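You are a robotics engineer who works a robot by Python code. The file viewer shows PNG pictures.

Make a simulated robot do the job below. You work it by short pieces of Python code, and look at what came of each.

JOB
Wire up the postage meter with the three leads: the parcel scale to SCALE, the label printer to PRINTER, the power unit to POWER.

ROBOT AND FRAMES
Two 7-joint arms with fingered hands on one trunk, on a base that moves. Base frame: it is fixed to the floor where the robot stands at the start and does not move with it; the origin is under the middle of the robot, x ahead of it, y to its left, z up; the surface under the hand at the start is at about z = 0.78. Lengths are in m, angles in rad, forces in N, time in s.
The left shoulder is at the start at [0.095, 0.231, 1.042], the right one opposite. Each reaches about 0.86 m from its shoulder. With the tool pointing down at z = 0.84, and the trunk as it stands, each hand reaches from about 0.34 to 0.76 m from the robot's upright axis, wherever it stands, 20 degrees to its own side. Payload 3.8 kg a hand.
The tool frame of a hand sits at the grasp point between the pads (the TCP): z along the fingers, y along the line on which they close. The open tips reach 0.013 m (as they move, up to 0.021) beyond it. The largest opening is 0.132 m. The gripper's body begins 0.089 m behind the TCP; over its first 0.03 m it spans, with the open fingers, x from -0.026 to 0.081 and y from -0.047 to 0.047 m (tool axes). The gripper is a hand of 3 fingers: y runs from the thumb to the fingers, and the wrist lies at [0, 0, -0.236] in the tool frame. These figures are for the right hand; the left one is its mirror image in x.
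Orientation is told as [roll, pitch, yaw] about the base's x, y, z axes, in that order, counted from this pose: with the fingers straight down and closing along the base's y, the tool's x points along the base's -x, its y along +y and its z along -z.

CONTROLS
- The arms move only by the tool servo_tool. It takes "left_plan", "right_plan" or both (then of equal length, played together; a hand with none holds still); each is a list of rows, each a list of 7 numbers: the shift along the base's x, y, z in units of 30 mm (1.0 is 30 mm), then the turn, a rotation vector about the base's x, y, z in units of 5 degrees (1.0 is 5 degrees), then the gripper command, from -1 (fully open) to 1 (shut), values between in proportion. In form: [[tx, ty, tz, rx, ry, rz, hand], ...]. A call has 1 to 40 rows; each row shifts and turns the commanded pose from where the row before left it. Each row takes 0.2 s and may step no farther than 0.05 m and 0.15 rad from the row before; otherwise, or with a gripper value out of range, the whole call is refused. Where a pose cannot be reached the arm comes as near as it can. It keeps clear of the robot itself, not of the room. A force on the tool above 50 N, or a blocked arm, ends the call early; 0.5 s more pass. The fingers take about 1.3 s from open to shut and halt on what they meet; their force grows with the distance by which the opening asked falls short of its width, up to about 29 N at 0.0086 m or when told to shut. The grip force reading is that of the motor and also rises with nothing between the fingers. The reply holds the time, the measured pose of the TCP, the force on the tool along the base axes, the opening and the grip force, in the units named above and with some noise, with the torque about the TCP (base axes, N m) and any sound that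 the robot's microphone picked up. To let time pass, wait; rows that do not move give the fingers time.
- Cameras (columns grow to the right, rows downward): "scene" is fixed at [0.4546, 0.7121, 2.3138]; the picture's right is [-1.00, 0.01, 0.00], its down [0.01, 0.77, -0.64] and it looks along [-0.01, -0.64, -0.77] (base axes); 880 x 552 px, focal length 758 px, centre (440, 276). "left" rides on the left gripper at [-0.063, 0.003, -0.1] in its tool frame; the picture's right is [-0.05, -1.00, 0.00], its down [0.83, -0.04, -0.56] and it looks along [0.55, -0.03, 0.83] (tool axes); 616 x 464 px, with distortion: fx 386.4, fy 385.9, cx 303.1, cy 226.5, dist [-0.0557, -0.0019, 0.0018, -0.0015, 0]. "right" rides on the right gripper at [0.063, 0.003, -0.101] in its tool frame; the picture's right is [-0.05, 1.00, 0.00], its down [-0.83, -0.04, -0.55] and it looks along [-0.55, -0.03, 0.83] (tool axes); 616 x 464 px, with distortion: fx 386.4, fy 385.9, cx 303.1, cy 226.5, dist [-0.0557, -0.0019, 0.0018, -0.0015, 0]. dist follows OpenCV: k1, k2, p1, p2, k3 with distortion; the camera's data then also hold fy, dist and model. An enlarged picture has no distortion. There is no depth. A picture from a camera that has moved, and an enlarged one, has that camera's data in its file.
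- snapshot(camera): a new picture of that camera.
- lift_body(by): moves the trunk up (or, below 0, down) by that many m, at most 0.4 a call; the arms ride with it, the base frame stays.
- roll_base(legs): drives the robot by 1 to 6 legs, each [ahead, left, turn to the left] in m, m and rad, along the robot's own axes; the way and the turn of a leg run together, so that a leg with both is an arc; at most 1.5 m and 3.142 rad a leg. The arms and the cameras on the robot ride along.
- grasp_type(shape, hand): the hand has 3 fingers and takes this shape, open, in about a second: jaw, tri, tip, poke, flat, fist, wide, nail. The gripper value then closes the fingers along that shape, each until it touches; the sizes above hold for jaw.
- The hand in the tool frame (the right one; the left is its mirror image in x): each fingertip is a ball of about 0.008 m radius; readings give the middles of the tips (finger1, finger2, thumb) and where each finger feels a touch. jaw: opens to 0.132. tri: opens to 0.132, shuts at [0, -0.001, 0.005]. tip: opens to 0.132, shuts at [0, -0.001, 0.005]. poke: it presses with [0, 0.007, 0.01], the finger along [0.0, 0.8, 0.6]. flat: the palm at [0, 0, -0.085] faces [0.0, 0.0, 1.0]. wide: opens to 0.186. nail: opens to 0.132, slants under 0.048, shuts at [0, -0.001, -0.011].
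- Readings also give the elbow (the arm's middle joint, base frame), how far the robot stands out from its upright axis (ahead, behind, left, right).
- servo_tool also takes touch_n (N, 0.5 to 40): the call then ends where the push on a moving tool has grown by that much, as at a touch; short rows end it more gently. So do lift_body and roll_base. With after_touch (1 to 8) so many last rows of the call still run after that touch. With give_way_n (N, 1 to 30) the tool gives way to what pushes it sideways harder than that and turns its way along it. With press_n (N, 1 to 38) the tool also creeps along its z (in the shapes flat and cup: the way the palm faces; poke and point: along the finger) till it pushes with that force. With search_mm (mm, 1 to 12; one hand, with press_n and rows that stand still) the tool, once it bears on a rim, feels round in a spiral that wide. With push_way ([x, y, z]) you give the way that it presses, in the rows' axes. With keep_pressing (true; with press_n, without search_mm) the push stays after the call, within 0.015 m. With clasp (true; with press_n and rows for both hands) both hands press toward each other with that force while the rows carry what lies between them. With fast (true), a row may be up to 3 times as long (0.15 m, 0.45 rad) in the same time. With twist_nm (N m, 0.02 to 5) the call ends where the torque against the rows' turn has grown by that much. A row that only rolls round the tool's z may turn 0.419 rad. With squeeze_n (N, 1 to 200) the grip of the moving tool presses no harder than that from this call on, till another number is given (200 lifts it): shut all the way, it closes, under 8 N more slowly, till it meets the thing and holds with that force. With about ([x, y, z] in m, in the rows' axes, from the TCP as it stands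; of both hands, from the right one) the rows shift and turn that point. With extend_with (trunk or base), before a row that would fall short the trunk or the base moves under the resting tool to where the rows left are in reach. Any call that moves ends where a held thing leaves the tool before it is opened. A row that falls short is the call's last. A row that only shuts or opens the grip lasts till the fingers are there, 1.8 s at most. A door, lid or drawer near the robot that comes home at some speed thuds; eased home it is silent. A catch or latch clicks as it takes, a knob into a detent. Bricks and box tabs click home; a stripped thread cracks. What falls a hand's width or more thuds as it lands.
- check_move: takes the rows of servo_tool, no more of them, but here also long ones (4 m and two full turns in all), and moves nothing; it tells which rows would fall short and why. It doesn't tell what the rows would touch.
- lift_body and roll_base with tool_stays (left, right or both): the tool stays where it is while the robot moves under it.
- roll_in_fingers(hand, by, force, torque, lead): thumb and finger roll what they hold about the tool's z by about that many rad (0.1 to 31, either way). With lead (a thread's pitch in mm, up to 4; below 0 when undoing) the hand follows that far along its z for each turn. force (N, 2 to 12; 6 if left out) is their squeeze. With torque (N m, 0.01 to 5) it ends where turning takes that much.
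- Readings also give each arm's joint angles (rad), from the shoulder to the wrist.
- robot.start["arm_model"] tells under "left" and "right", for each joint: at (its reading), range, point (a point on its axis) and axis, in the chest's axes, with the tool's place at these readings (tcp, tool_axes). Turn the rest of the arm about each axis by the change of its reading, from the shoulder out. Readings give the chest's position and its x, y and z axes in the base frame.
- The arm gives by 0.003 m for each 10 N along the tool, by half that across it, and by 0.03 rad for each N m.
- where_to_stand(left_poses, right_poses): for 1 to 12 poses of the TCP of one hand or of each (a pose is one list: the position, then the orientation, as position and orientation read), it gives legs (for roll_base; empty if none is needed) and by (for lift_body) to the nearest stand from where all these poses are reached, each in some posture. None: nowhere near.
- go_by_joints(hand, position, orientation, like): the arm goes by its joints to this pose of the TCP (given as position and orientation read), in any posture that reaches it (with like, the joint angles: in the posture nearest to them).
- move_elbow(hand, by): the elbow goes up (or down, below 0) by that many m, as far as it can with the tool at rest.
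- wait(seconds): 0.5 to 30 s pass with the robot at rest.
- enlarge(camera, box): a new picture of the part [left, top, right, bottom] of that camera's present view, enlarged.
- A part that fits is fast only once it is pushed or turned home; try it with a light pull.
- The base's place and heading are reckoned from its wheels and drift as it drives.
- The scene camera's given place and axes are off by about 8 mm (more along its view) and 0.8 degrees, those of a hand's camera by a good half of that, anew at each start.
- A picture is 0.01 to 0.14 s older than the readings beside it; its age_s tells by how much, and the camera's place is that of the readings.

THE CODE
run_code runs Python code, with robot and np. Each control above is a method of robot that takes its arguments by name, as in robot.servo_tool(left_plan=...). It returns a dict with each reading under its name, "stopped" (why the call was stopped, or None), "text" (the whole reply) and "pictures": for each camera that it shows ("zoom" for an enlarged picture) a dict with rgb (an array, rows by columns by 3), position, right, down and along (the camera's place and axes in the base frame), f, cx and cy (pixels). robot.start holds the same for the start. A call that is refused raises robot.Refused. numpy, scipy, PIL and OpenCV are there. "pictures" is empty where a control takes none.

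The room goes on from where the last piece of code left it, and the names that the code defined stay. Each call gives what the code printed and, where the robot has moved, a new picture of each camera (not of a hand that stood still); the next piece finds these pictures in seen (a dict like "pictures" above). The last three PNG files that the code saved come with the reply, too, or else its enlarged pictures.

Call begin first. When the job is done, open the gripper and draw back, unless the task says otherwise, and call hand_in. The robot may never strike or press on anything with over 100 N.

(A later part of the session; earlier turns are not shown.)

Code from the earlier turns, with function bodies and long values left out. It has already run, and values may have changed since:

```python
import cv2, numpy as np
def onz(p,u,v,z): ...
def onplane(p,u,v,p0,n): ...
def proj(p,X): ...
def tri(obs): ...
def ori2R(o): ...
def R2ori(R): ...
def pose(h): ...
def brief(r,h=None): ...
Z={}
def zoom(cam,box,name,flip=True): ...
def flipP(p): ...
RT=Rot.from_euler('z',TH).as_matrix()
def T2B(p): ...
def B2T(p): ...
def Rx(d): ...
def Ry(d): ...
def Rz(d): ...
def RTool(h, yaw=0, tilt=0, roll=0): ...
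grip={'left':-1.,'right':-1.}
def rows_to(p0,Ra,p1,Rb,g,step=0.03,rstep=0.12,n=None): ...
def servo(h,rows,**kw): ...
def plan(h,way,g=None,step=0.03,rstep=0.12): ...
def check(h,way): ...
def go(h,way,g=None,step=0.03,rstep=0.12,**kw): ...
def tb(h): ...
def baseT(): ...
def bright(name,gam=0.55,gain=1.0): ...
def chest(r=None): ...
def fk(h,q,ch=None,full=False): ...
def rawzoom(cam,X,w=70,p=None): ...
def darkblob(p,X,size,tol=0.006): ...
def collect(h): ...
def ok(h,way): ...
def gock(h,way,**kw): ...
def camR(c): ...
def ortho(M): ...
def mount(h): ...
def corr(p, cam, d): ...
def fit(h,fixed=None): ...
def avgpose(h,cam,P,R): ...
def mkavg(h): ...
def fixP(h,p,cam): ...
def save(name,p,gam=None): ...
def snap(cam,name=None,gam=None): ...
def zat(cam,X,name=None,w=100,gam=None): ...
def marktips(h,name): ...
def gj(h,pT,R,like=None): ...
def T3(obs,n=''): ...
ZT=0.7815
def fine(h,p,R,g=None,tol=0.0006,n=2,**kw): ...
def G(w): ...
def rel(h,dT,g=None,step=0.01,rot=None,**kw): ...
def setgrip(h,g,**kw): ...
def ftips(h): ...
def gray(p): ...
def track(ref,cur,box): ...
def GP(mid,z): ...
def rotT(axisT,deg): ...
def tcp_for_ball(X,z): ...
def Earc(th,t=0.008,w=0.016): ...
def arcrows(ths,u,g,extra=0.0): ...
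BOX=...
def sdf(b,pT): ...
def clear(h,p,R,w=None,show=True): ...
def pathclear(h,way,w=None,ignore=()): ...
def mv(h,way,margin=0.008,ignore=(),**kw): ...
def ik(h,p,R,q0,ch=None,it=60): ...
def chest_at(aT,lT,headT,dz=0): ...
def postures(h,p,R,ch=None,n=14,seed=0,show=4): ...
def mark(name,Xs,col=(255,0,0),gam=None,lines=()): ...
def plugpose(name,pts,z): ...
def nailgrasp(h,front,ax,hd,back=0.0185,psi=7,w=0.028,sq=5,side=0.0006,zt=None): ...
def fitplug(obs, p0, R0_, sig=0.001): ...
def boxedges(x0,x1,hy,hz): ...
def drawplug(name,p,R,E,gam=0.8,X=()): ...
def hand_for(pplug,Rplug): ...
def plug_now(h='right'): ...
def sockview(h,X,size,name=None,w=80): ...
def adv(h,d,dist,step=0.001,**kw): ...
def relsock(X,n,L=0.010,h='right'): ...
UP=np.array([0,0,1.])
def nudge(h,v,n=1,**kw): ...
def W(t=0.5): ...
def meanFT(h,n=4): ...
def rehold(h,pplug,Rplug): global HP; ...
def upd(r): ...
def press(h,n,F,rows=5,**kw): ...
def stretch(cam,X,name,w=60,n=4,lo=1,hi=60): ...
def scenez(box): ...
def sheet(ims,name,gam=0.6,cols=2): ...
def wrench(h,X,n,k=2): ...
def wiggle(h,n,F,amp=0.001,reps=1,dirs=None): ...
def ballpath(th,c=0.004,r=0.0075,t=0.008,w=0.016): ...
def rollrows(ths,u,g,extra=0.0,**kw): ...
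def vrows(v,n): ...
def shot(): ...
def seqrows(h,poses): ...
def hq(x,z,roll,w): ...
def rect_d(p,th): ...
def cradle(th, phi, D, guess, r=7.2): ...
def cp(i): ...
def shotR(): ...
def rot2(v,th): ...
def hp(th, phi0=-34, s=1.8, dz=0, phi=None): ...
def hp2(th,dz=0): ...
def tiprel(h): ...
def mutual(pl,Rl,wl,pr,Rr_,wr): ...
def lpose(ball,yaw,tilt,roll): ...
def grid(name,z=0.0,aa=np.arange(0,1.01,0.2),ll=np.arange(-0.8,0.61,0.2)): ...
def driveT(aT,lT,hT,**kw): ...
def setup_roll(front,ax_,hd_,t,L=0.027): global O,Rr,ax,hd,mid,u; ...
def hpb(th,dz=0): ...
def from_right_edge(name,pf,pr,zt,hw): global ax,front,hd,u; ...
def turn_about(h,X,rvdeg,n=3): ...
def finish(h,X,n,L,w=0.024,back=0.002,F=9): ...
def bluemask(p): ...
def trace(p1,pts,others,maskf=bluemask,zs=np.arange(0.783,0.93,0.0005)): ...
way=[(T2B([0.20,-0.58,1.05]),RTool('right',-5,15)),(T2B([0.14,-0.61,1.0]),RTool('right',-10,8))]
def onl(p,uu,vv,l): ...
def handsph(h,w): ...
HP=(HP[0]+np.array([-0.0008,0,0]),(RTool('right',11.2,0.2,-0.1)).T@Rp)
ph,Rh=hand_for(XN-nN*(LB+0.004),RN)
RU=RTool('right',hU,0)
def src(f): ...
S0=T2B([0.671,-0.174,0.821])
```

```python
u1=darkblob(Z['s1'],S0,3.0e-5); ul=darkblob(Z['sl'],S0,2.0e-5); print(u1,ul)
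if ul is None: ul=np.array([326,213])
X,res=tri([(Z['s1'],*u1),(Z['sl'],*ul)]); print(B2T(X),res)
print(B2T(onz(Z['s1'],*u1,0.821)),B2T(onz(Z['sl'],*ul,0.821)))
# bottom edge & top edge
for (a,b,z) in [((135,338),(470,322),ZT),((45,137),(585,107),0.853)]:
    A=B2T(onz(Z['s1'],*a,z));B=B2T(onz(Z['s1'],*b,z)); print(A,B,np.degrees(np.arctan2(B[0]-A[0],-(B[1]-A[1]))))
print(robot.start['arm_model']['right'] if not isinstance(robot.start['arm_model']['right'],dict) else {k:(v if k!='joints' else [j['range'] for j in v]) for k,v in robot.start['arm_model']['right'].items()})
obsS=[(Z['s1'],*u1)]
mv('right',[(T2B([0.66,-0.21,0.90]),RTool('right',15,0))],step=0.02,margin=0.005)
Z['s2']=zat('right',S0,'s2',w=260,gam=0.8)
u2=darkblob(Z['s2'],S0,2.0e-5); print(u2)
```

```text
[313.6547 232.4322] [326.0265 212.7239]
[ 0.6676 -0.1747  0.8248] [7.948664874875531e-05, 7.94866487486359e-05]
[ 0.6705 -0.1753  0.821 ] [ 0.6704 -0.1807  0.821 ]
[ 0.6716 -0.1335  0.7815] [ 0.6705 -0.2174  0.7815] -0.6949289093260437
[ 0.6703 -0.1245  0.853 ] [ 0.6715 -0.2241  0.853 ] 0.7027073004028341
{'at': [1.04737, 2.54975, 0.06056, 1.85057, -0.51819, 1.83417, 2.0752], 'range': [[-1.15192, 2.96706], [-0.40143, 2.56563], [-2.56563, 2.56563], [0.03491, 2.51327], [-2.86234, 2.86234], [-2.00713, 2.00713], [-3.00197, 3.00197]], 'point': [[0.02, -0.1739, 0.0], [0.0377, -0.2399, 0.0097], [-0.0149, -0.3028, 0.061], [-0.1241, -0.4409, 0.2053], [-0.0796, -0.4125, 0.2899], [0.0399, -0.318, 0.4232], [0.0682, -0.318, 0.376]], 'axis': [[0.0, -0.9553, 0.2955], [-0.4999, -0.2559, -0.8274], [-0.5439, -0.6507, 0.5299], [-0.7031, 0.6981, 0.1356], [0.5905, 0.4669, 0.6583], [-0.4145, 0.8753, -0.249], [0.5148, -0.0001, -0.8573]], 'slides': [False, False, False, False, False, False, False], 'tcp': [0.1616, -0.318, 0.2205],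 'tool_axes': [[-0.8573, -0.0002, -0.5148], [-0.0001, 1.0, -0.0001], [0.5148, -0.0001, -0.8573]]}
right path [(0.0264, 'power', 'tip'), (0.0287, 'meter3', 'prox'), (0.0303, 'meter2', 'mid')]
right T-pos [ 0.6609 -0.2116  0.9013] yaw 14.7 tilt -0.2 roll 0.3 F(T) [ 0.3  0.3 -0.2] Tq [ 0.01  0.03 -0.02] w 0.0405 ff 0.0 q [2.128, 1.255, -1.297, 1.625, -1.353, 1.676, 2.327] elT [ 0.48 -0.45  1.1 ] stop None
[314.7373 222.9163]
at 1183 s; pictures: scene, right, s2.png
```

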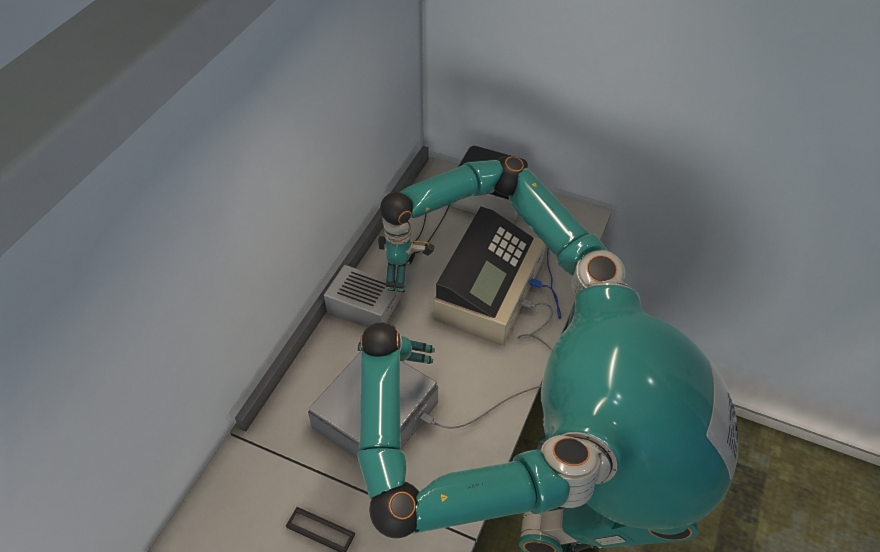

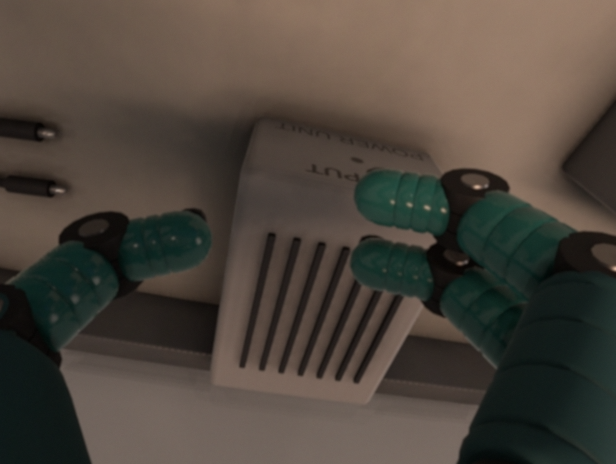

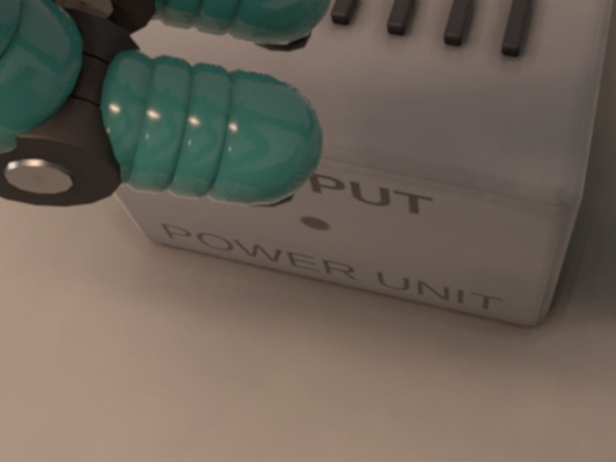

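```python
obsS.append((Z['s2'],*u2)); X,res=tri(obsS); print(B2T(X),res, B2T(onz(Z['s2'],*u2,0.821)))
A=B2T(onz(Z['s2'],160,246,ZT));B=B2T(onz(Z['s2'],530,324,ZT)); print(A,B,np.degrees(np.arctan2(B[0]-A[0],-(B[1]-A[1]))))
SU=X.copy()
mv('right',[(T2B([0.70,-0.33,0.92]),RTool('right',60,0)),(T2B([0.705,-0.385,0.85]),RTool('right',94,0))],step=0.02,margin=0.005)
Z['r']=snap('right','r',0.8)
Z['p']=zat('right',T2B([0.705,-0.372,ZT+0.005]),'p',w=200,gam=0.7)
```

```text
[ 0.6713 -0.175   0.8206] [0.0004936229429077848, 0.0004936229429079805] [ 0.6716 -0.1748  0.821 ]
[ 0.6726 -0.127   0.7815] [ 0.6723 -0.2265  0.7815] -0.2264269242520138
right path [(0.0328, 'power', 'tip'), (0.0545, 'meter3', 'prox'), (0.0555, 'table', 'tip')]
right T-pos [ 0.7035 -0.3819  0.8501] yaw 94.4 tilt 0.2 roll -0.1 F(T) [ 0.5  0.  -0.3] Tq [ 0.   -0.01 -0.02] w 0.0405 ff 0.0 q [1.88, 1.478, -1.227, 1.429, -1.429, 1.602, 0.475] elT [ 0.44 -0.51  1.07] stop None
at 1186 s; pictures: scene, right, r.png, p.png
```

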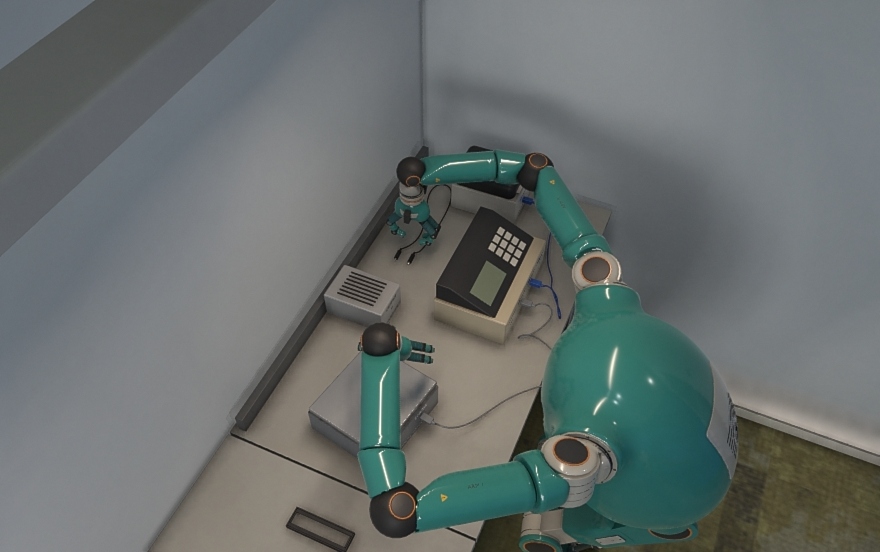

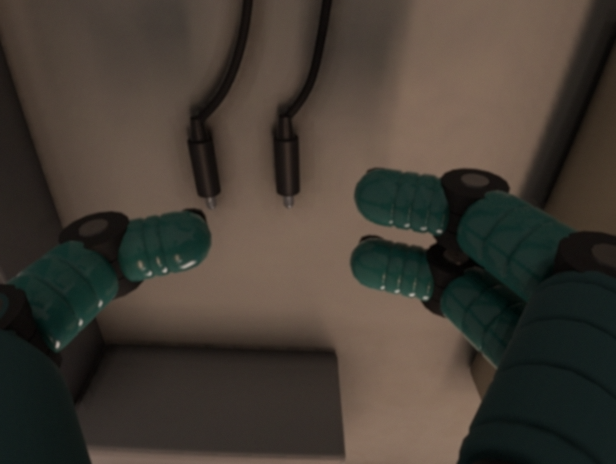

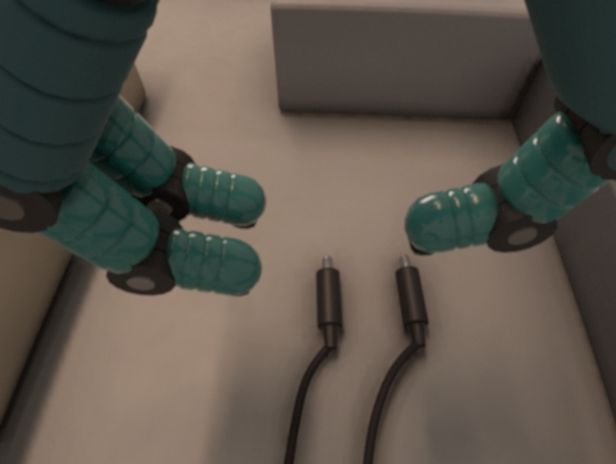

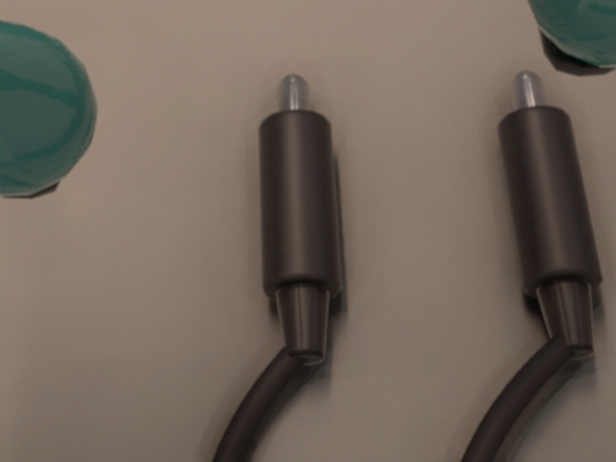

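```python
zz=ZT+0.0057
front,ax,hd=plugpose('p',[(263,291),(340,290),(259.5,125),(330.5,124)],zz)
frontY,axY,hdY=plugpose('p',[(526,287),(602,278),(499,127),(570,119)],zz)
for n_,uv in dict(tip=(293,74),noseL=(278,100),noseR=(309,100),bootL0=(276,297),bootR0=(330,296),bootL1=(287,352),bootR1=(325,352),cord=(255,390)).items():
    P=onz(Z['p'],*uv,zz)-front; print(n_,round(P@ax*1000,1),round(P@np.array([-ax[1],ax[0],0])*1000,1))
ftips('right')
```

```text
front [ 0.7032 -0.3545  0.7872] hd 92.2 len 0.0279 w 0.0114 0.0114
front [ 0.7418 -0.3531  0.7872] hd 92.9 len 0.0270 w 0.0116 0.0118
tip 9.5 0.0
noseL 4.6 2.6
noseR 4.5 -2.4
bootL0 -28.8 3.8
bootR0 -28.8 -4.2
bootL1 -37.0 2.4
bootR1 -37.1 -3.0
cord -42.4 7.1
[[0.0118, 0.0277, -0.0109], [-0.0119, 0.0273, -0.0112], [0.0001, -0.0288, -0.0125]] []
at 1186 s; pictures: none, as the robot has not moved
```

```python
lf=np.array([-ax[1],ax[0],0]); Rg=RTool('right',hd+5,0); pg=front-ax*0.022
setgrip('right',G(0.022))
mv('right',[(GP(pg,ZT+0.020),Rg)],step=0.01,margin=0.0)
ftips('right')
Z['p']=zat('right',front-ax*0.018,'p',w=330,gam=0.7)
```

```text
right path [(0.007, 'table', 'tip'), (0.0645, 'rail', 'prox'), (0.0691, 'meter', 'prox')]
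right T-pos [ 0.704  -0.3782  0.8029] yaw 97.2 tilt 0.2 roll 0.1 F(T) [-0.4 -0.1  0.2] Tq [-0.   -0.01 -0.02] w 0.023 ff 0.0 q [1.843, 1.461, -1.304, 1.45, -1.436, 1.487, 0.443] elT [ 0.44 -0.51  1.06] stop None
[[0.0117, 0.0193, -0.0109], [-0.0121, 0.0193, -0.0112], [0.0009, -0.0215, -0.0125]] []
at 1189 s; pictures: scene, right, p.png
```

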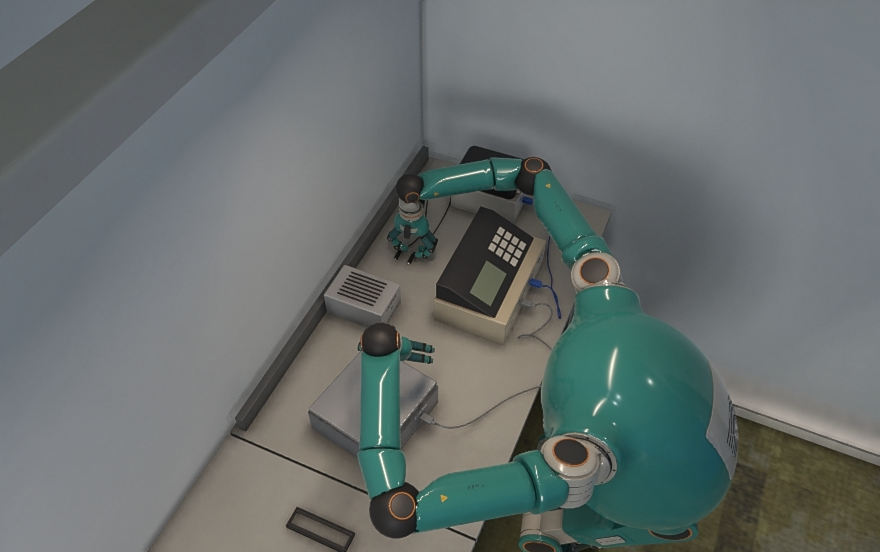

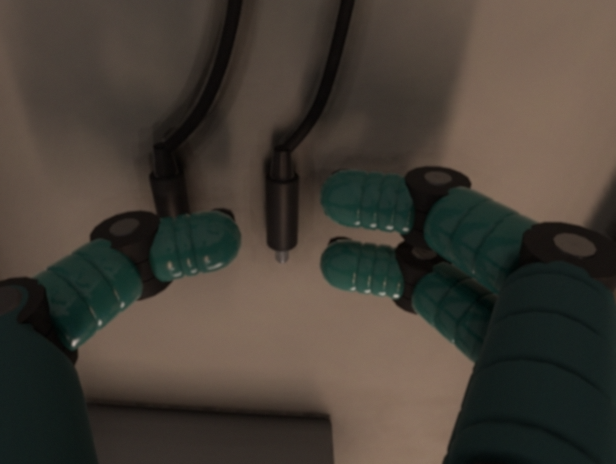

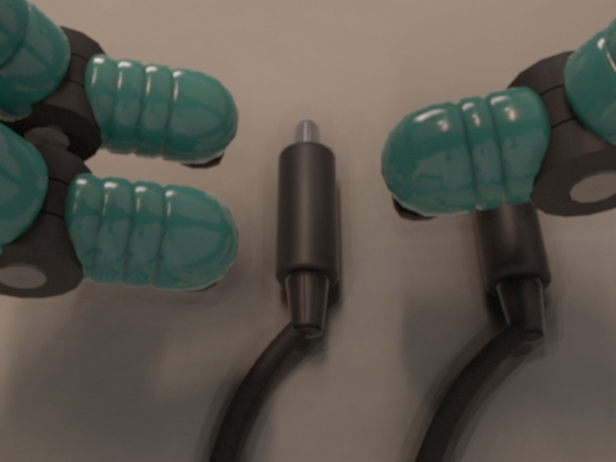

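```python
front,ax,hd=plugpose('p',[(276.5,279),(338.5,278),(278.5,156),(335,155)],zz)
lf=np.array([-ax[1],ax[0],0]); Rg=RTool('right',hd+5,0); pg=front-ax*0.022
go('right',[(GP(pg,ZT+0.012),Rg)],step=0.004,touch_n=2); tb('right')
rel('right',[0,0,-0.02],step=0.001,touch_n=1.5); tb('right'); ftips('right')
Z['p']=zat('right',front-ax*0.018,'p',w=400,gam=0.7)
Z['pl']=zat('left',front-ax*0.018,'pl',w=110,gam=0.7)
```

```text
front [ 0.7031 -0.3552  0.7872] hd 92.8 len 0.0280 w 0.0114 0.0116
right T-pos [ 0.704  -0.3772  0.7927] yaw 97.5 tilt 0.1 roll -0.1 F(T) [ 0.   0.7 -0.7] Tq [0.02 0.01 0.  ] w 0.023 ff 0.0 q [1.826, 1.457, -1.307, 1.454, -1.442, 1.466, 0.438] elT [ 0.44 -0.51  1.05] stop None
STOPPED stopped in row 11 (right hand): the force on the tool changed by as much as was asked; the commanded pose now lies on the row's line, as far along as the tool got
right T-pos [ 0.705  -0.3754  0.7839] yaw 97.5 tilt 0.1 roll -0.2 F(T) [ 1.2 -0.8  1.3] Tq [-0.   -0.07 -0.04] w 0.0221 ff 0.1 q [1.812, 1.45, -1.309, 1.45, -1.449, 1.449, 0.44] elT [ 0.44 -0.51  1.05] stop stopped in row 11 (right hand): the force on the tool changed by as much as was asked; the commanded pose now lies on the row's line, as far along as the tool got
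[[0.0117, 0.0193, -0.0109], [-0.0121, 0.0193, -0.0112], [0.001, -0.0202, -0.0125]] ['right_touch: [-, -, [0.0002, -0.0397, -0.0084]]']
at 1193 s; pictures: scene, right, p.png, pl.png
```

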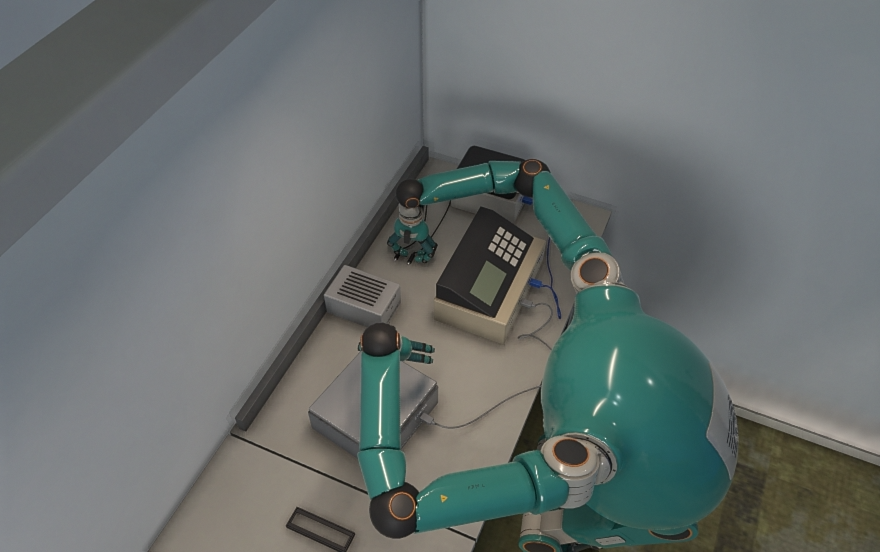

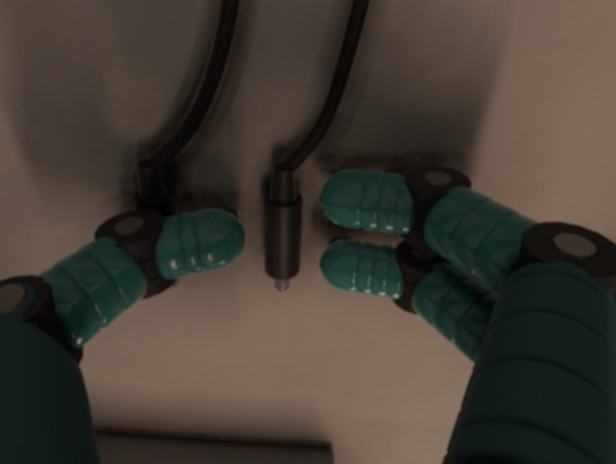

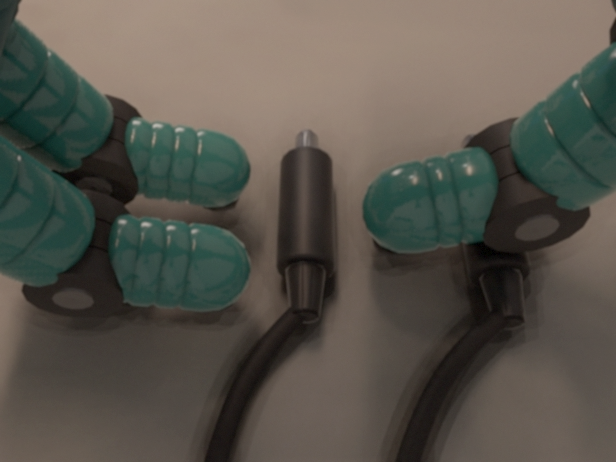

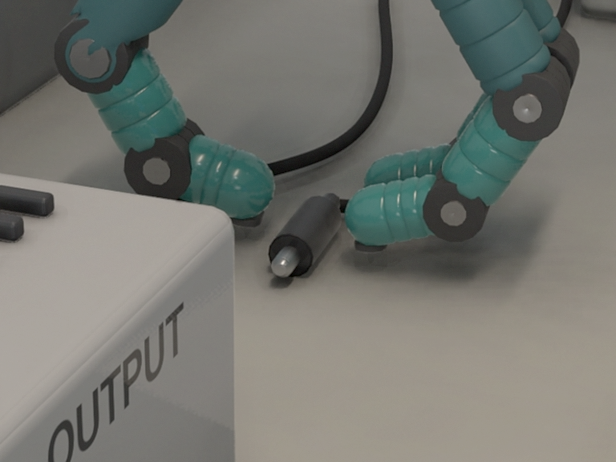

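```python
nudge('right',UP*0.0003)
setgrip('right',G(0.008),squeeze_n=3); tb('right'); ftips('right')
nudge('right',lf*0.008,n=4,touch_n=4); nudge('right',lf*0.012-UP*0.002,n=6,touch_n=4); tb('right'); ftips('right')
setgrip('right',G(0.024)); nudge('right',UP*0.016,n=4); tb('right')
Z['p']=zat('right',front-ax*0.018+lf*0.02,'p',w=330,gam=0.7)
```

```text
right T-pos [ 0.7032 -0.3761  0.7836] yaw 97.6 tilt 0.2 roll 0.1 F(T) [-0.4  0.8  0.3] Tq [ 0.01  0.03 -0.02] w 0.0093 ff 0.2 q [1.812, 1.452, -1.309, 1.454, -1.447, 1.45, 0.44] elT [ 0.44 -0.51  1.05] stop None
[[0.012, 0.0114, -0.0107], [-0.012, 0.0124, -0.0119], [-0.0002, -0.0139, -0.0122]] []
right T-pos [ 0.6859 -0.3798  0.7819] yaw 97.6 tilt 0.2 roll 0.1 F(T) [-0.1 -0.5  0.8] Tq [0.01 0.03 0.02] w 0.009 ff 0.1 q [1.791, 1.506, -1.302, 1.548, -1.445, 1.431, 0.478] elT [ 0.43 -0.53  1.06] stop None
[[0.0124, 0.0125, -0.0111], [-0.012, 0.0124, -0.0119], [-0.0002, -0.0139, -0.0122]] []
right T-pos [ 0.6853 -0.3795  0.7985] yaw 97.6 tilt 0.2 roll 0.1 F(T) [-0.8 -0.4  0.2] Tq [-0.01  0.03  0.02] w 0.0224 ff 0.0 q [1.812, 1.515, -1.288, 1.55, -1.435, 1.466, 0.478] elT [ 0.43 -0.52  1.06] stop None
at 1201 s; pictures: scene, right, p.png
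```

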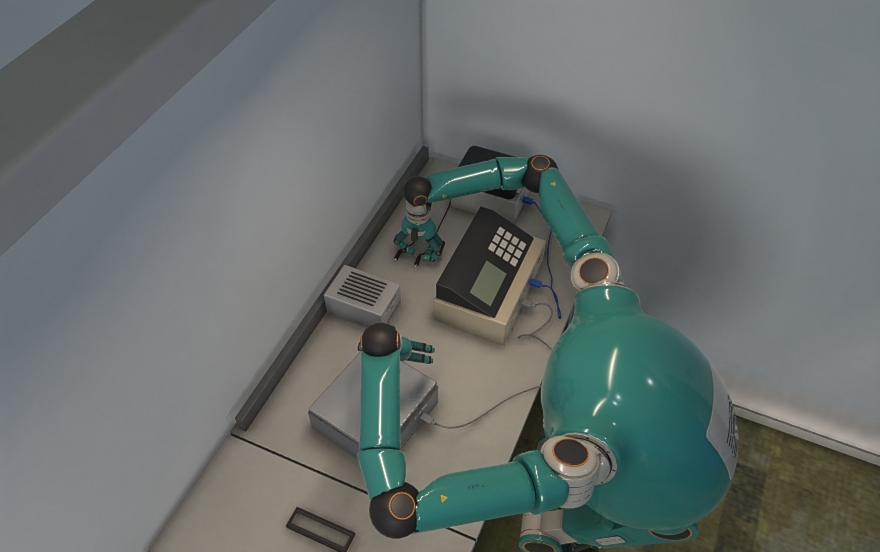

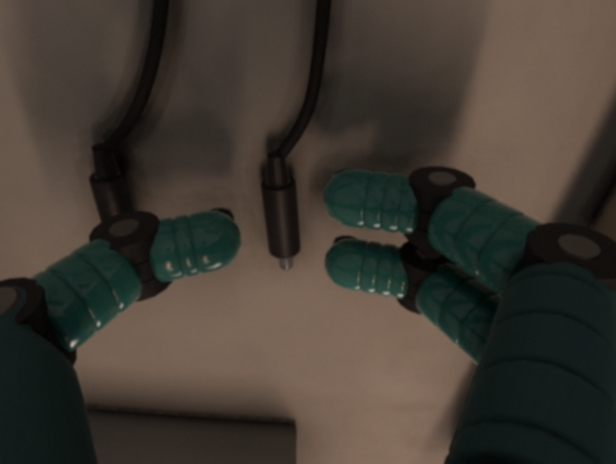

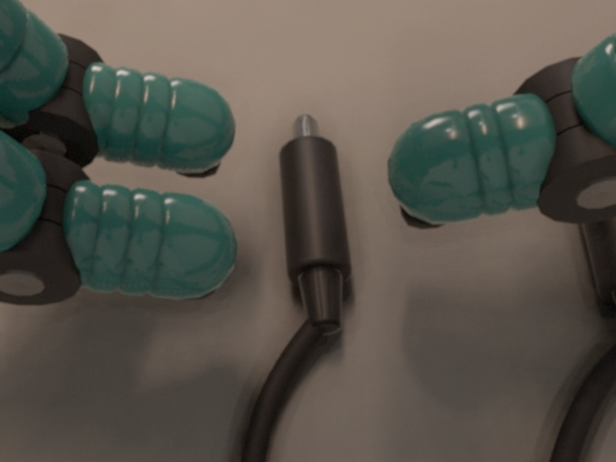

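```python
front,ax,hd=plugpose('p',[(287.5,275),(351,272),(279,152),(336,149)],zz)
nailgrasp('right',front,ax,hd,back=0.022,psi=5,side=0.0,w=0.023,sq=5)
Z['p']=zat('right',front-ax*0.018,'p',w=250,gam=0.7)
Z['pl']=zat('left',front-ax*0.018,'pl',w=80,gam=0.7)
```

```text
front [ 0.6832 -0.3559  0.7872] hd 97.5 len 0.0278 w 0.0114 0.0115
STOPPED stopped in row 12 (right hand): the force on the tool changed by as much as was asked; the commanded pose now lies on the row's line, as far along as the tool got
right T-pos [ 0.6853 -0.3775  0.7776] yaw 102.6 tilt -0.3 roll -0.1 F(T) [0.5 0.1 1. ] Tq [-0.01  0.   -0.01] w 0.0232 ff 0.0 q [1.773, 1.497, -1.292, 1.552, -1.459, 1.426, 0.398] elT [ 0.43 -0.52  1.05] stop stopped in row 12 (right hand): the force on the tool changed by as much as was asked; the commanded pose now lies on the row's line, as far along as the tool got
[[0.0121, 0.0199, -0.0119], [-0.0122, 0.0184, -0.0114], [0.0005, -0.0212, -0.0121]] ['right_touch: [-, [-0.0125, 0.0169, -0.0035], -]']
right T-pos [ 0.6857 -0.3773  0.7774] yaw 102.6 tilt -0.3 roll 0.0 F(T) [ 0.1 -1.1  2.7] Tq [0.03 0.07 0.01] w 0.0232 ff 0.0 q [1.772, 1.496, -1.292, 1.546, -1.459, 1.428, 0.396] elT [ 0.43 -0.52  1.05] stop None
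[[0.0121, 0.0199, -0.0119], [-0.0109, 0.0197, -0.0113], [0.0005, -0.0212, -0.0121]] ['right_touch: [-, [-0.0126, 0.0156, -0.0032], -]']
right T-pos [ 0.6863 -0.3771  0.7763] yaw 102.6 tilt -0.3 roll -0.1 F(T) [ 0.  -0.1  2.3] Tq [-0.03  0.01  0.  ] w 0.0077 ff 4.8 q [1.772, 1.496, -1.29, 1.548, -1.461, 1.426, 0.398] elT [ 0.43 -0.52  1.05] stop None
[[0.0128, 0.0097, -0.0112], [-0.0117, 0.0107, -0.0109], [0.0, -0.0144, -0.0121]] ['right_touch: [[0.0099, 0.0067, -0.0068], [-0.0109, 0.0066, -0.0081], [0.0, -0.0074, -0.0099]]']
at 1209 s; pictures: scene, right, p.png, pl.png
```

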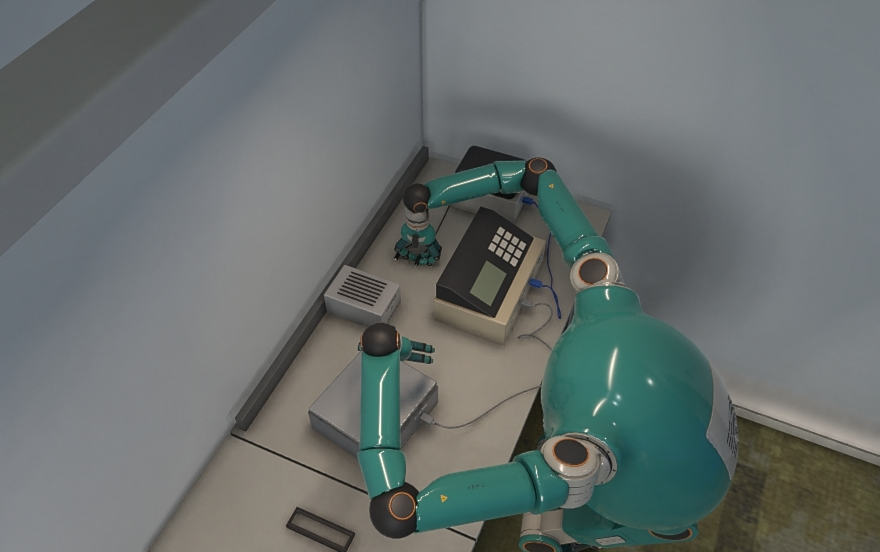

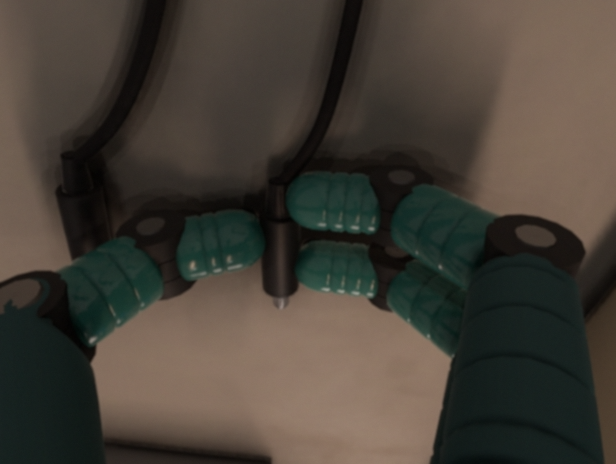

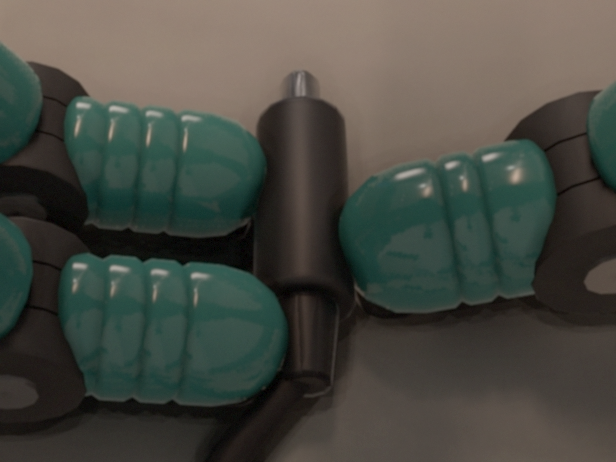

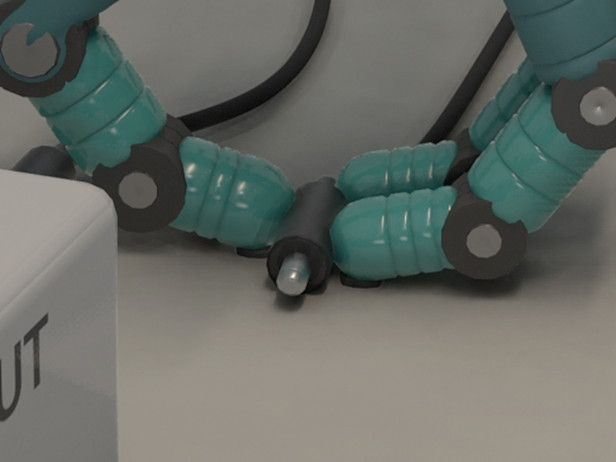

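```python
servo('right',[[0,0,0,0,0,0,1]]*3,squeeze_n=10); tb('right'); ftips('right')
nudge('right',UP*0.008,n=4); nudge('right',UP*0.024,n=3); tb('right'); ftips('right')
P,R=pose('right'); Xc=P+R@np.array([-0.012,0,-0.011])
Z['p']=zat('right',Xc,'p',w=200,gam=0.7)
Z['pl']=zat('left',Xc,'pl',w=80,gam=0.7)
```

```text
right T-pos [ 0.6862 -0.377   0.7763] yaw 102.6 tilt -0.3 roll -0.1 F(T) [-1.  -0.4  2.5] Tq [0.02 0.03 0.01] w 0.0066 ff 10.1 q [1.772, 1.496, -1.29, 1.548, -1.461, 1.426, 0.398] elT [ 0.43 -0.52  1.05] stop None
[[0.0124, 0.009, -0.0111], [-0.0117, 0.0107, -0.0109], [-0.0005, -0.0131, -0.0128]] ['right_touch: [[0.0111, 0.0051, -0.0091], [-0.0107, 0.0063, -0.0094], [-0.0003, -0.0059, -0.0113]]']
right T-pos [ 0.6864 -0.3769  0.8076] yaw 102.6 tilt -0.3 roll -0.1 F(T) [ 0.4 -0.9 -0.9] Tq [-0.05 -0.02  0.01] w 0.0057 ff 9.8 q [1.815, 1.513, -1.262, 1.548, -1.442, 1.496, 0.394] elT [ 0.43 -0.52  1.06] stop None
[[0.0117, 0.0107, -0.011], [-0.0117, 0.0107, -0.0109], [-0.0005, -0.0131, -0.0128]] ['right_touch: [[0.011, 0.0036, -0.0103], [-0.0109, 0.0053, -0.0097], [0.0005, -0.0055, -0.0109]]']
at 1212 s; pictures: scene, right, p.png, pl.png
```

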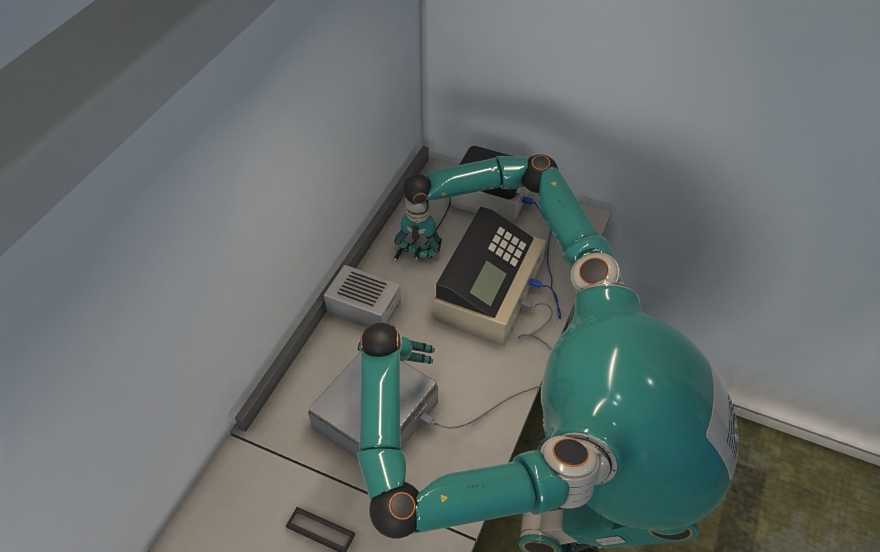

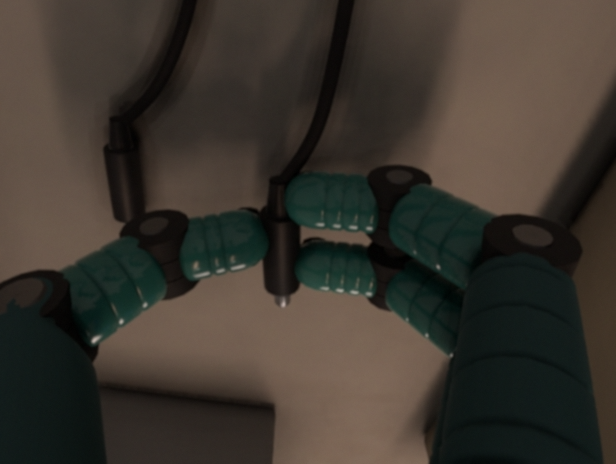

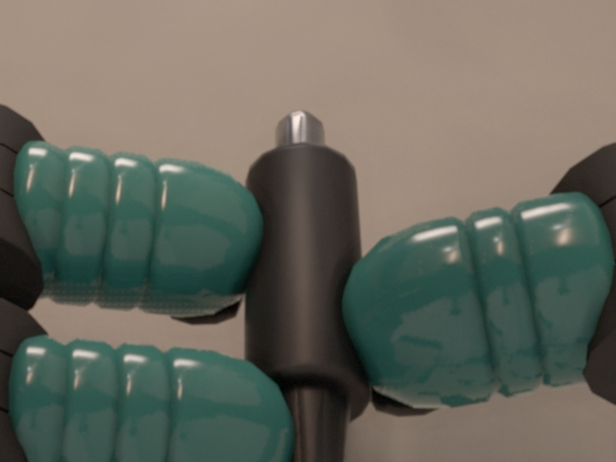

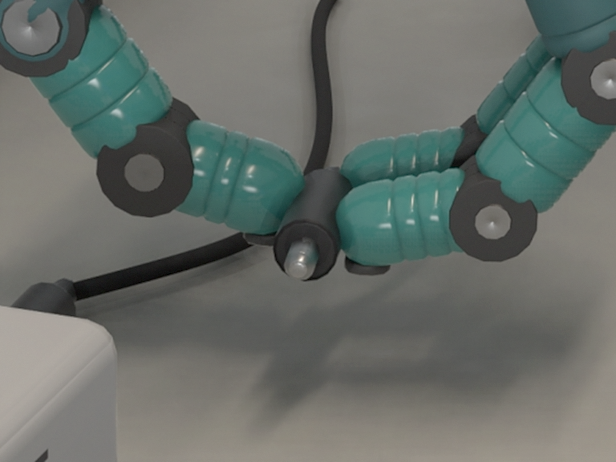

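```python
P,R=pose('right')
rehold(P+R@np.array([-0.0215,-0.002,-0.0095]), RT@Rz(97.6))
nU=RT@Rz(-0.5)@np.array([1,0,0.]); RU=RT@Rz(-0.5); SU=T2B([0.6712,-0.1750,0.8208])
ph,Rh=hand_for(SU-nU*0.028,RU); print(B2T(ph))
way=[(T2B([0.675,-0.36,0.86]),RTool('right',90,0)),(T2B([0.645,-0.29,0.885]),RTool('right',50,0)),(T2B([0.625,-0.20,0.88]),RTool('right',12,0)),(GP(ph,0.865),Rh)]
mv('right',way,step=0.012,rstep=0.08,margin=0.008); ftips('right')
Z['l']=snap('left','l',0.8)
```

```text
Traceback (most recent call last):
  File "code225", line 2, in <module>
    rehold(P+R@np.array([-0.0215,-0.002,-0.0095]), RT@Rz(97.6))
    ~~~~~~^^^^^^^^^^^^^^^^^^^^^^^^^^^^^^^^^^^^^^^^^^^^^^^^^^^^^
TypeError: rehold() missing 1 required positional argument: 'Rplug'
at 1212 s; pictures: none, as the robot has not moved
```

```python
P,R=pose('right')
rehold('right',P+R@np.array([-0.0215,-0.002,-0.0095]), RT@Rz(97.6))
nU=RT@Rz(-0.5)@np.array([1,0,0.]); RU=RT@Rz(-0.5); SU=T2B([0.6712,-0.1750,0.8208])
ph,Rh=hand_for(SU-nU*0.028,RU); print(B2T(ph))
way=[(T2B([0.675,-0.36,0.86]),RTool('right',90,0)),(T2B([0.645,-0.29,0.885]),RTool('right',50,0)),(T2B([0.625,-0.20,0.88]),RTool('right',12,0)),(GP(ph,0.865),Rh)]
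mv('right',way,step=0.012,rstep=0.08,margin=0.008); ftips('right')
Z['l']=snap('left','l',0.8)
```

```text
[ 0.6216 -0.1744  0.8114]
right path [(0.013, 'table', 'tip'), (0.016, 'meter3', 'prox'), (0.0237, 'meter2', 'mid')]
right T-pos [ 0.6207 -0.1755  0.8632] yaw 4.6 tilt -0.2 roll 0.1 F(T) [0.9 0.5 0.3] Tq [ 0.03 -0.02  0.03] w 0.0057 ff 10.0 q [2.091, 1.222, -1.299, 1.794, -1.379, 1.609, 2.69] elT [ 0.49 -0.44  1.08] stop None
[[0.0117, 0.0087, -0.0104], [-0.0117, 0.0107, -0.0109], [-0.0005, -0.0131, -0.0128]] ['right_touch: [[0.0102, 0.0039, -0.0102], [-0.0108, 0.0046, -0.0099], [-0.0001, -0.0069, -0.0117]]']
at 1218 s; pictures: scene, right, l.png
```

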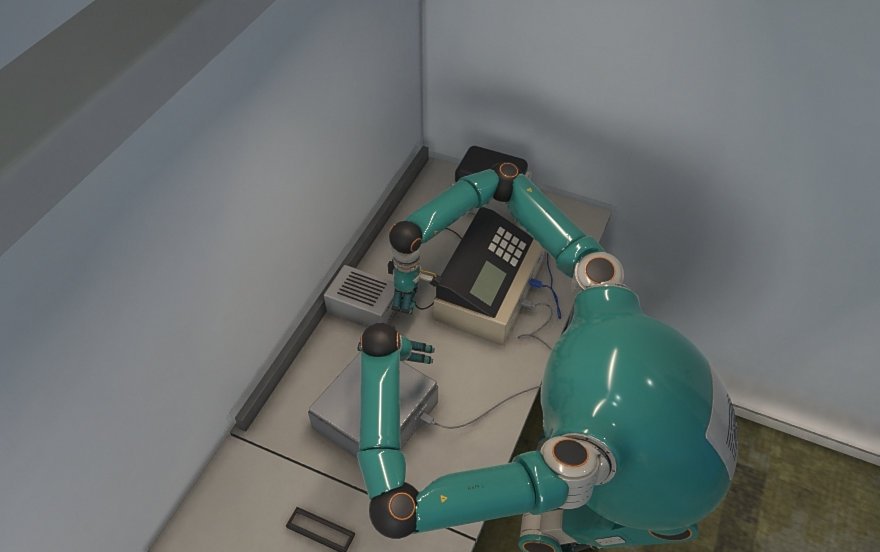

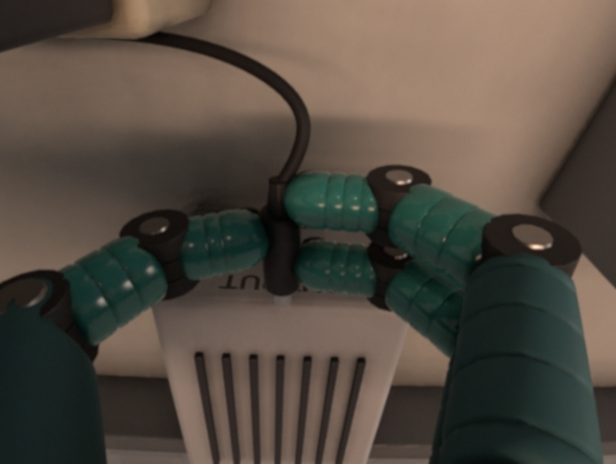

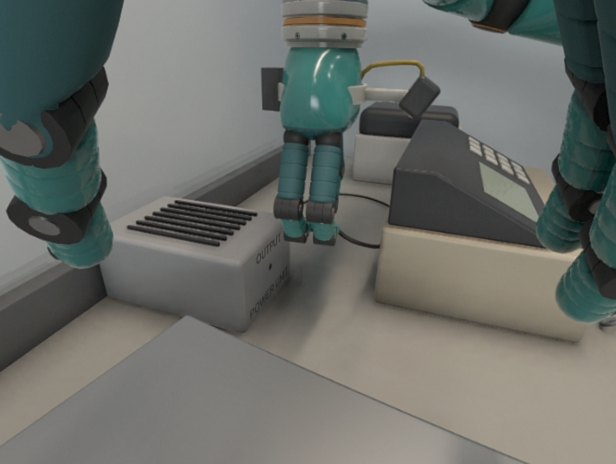

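```python
clear('right',ph,Rh); clear('right',ph+nU*0.028,Rh)
tb('left')
mv('left',[(T2B([0.655,0.0,0.925]),RTool('left',-92,35))],step=0.02,margin=0.015)
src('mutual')
pp,Rp=plug_now()
Z['l']=snap('left','l',0.8)
Z['pl']=zat('left',pp,'pl',w=100,gam=0.7)
```

```text
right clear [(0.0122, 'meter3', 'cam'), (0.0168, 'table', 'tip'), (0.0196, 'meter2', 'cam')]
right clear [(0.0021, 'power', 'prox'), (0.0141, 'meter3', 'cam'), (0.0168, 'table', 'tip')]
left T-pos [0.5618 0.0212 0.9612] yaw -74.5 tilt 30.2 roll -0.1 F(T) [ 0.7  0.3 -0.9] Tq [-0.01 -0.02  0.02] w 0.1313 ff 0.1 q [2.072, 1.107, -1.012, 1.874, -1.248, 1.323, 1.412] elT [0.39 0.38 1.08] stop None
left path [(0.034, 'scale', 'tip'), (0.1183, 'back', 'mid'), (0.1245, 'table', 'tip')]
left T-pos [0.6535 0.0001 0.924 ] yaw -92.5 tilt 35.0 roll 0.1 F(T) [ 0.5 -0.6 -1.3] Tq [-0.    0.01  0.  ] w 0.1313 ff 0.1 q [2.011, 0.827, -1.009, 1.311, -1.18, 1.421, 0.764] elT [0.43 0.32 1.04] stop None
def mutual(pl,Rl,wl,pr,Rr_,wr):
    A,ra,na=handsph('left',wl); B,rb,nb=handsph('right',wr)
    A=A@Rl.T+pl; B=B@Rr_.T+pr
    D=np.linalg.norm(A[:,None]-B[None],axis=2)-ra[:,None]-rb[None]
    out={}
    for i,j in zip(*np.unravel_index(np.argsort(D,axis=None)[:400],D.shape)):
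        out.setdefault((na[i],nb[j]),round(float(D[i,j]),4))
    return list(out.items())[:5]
at 1219 s; pictures: scene, left, l.png, pl.png
```

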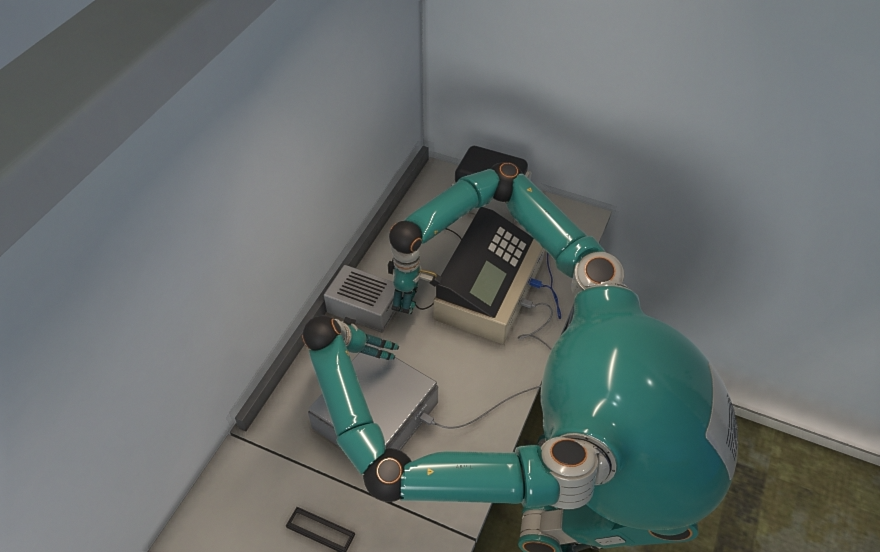

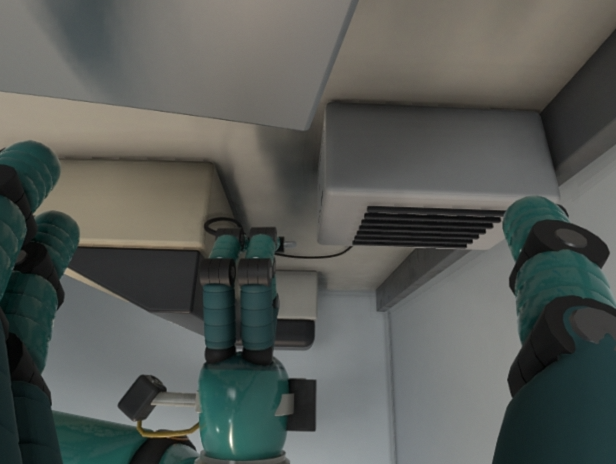

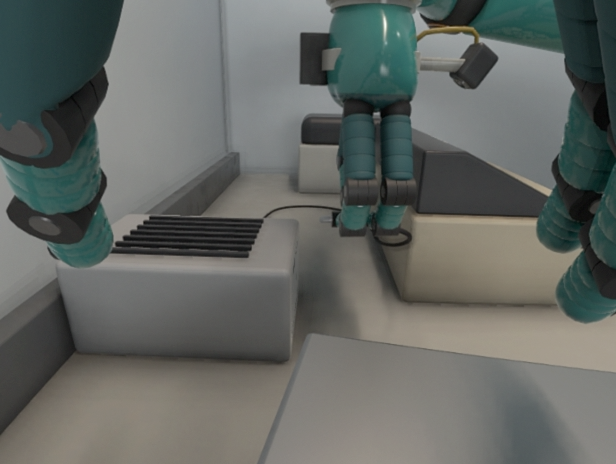

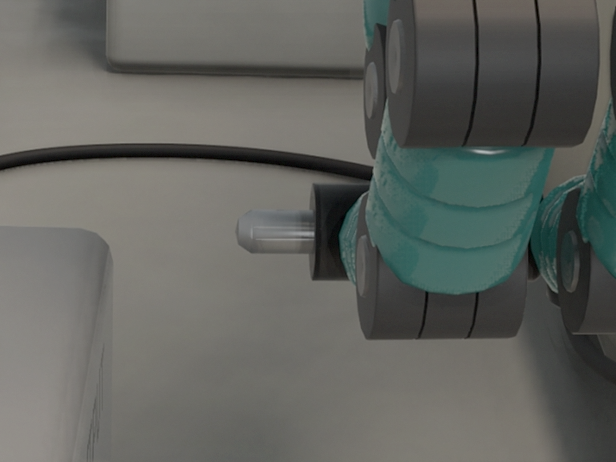

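```python
go('right',[(ph,Rh)],step=0.006,touch_n=3); tb('right')
pp,Rp=plug_now()
Z['l']=snap('left','l',0.8)
Z['pl']=zat('left',pp+nU*0.008,'pl',w=100,gam=0.7)
Z['p']=zat('right',pp-nU*0.002,'p',w=260,gam=0.7)
```

```text
right T-pos [ 0.6225 -0.1736  0.8122] yaw 4.4 tilt -0.0 roll 0.1 F(T) [-0.7  0.7  0.4] Tq [ 0.02 -0.01 -0.01] w 0.0057 ff 10.3 q [2.0, 1.204, -1.328, 1.817, -1.461, 1.518, 2.71] elT [ 0.49 -0.44  1.06] stop None
at 1223 s; pictures: scene, right, l.png, pl.png, p.png
```

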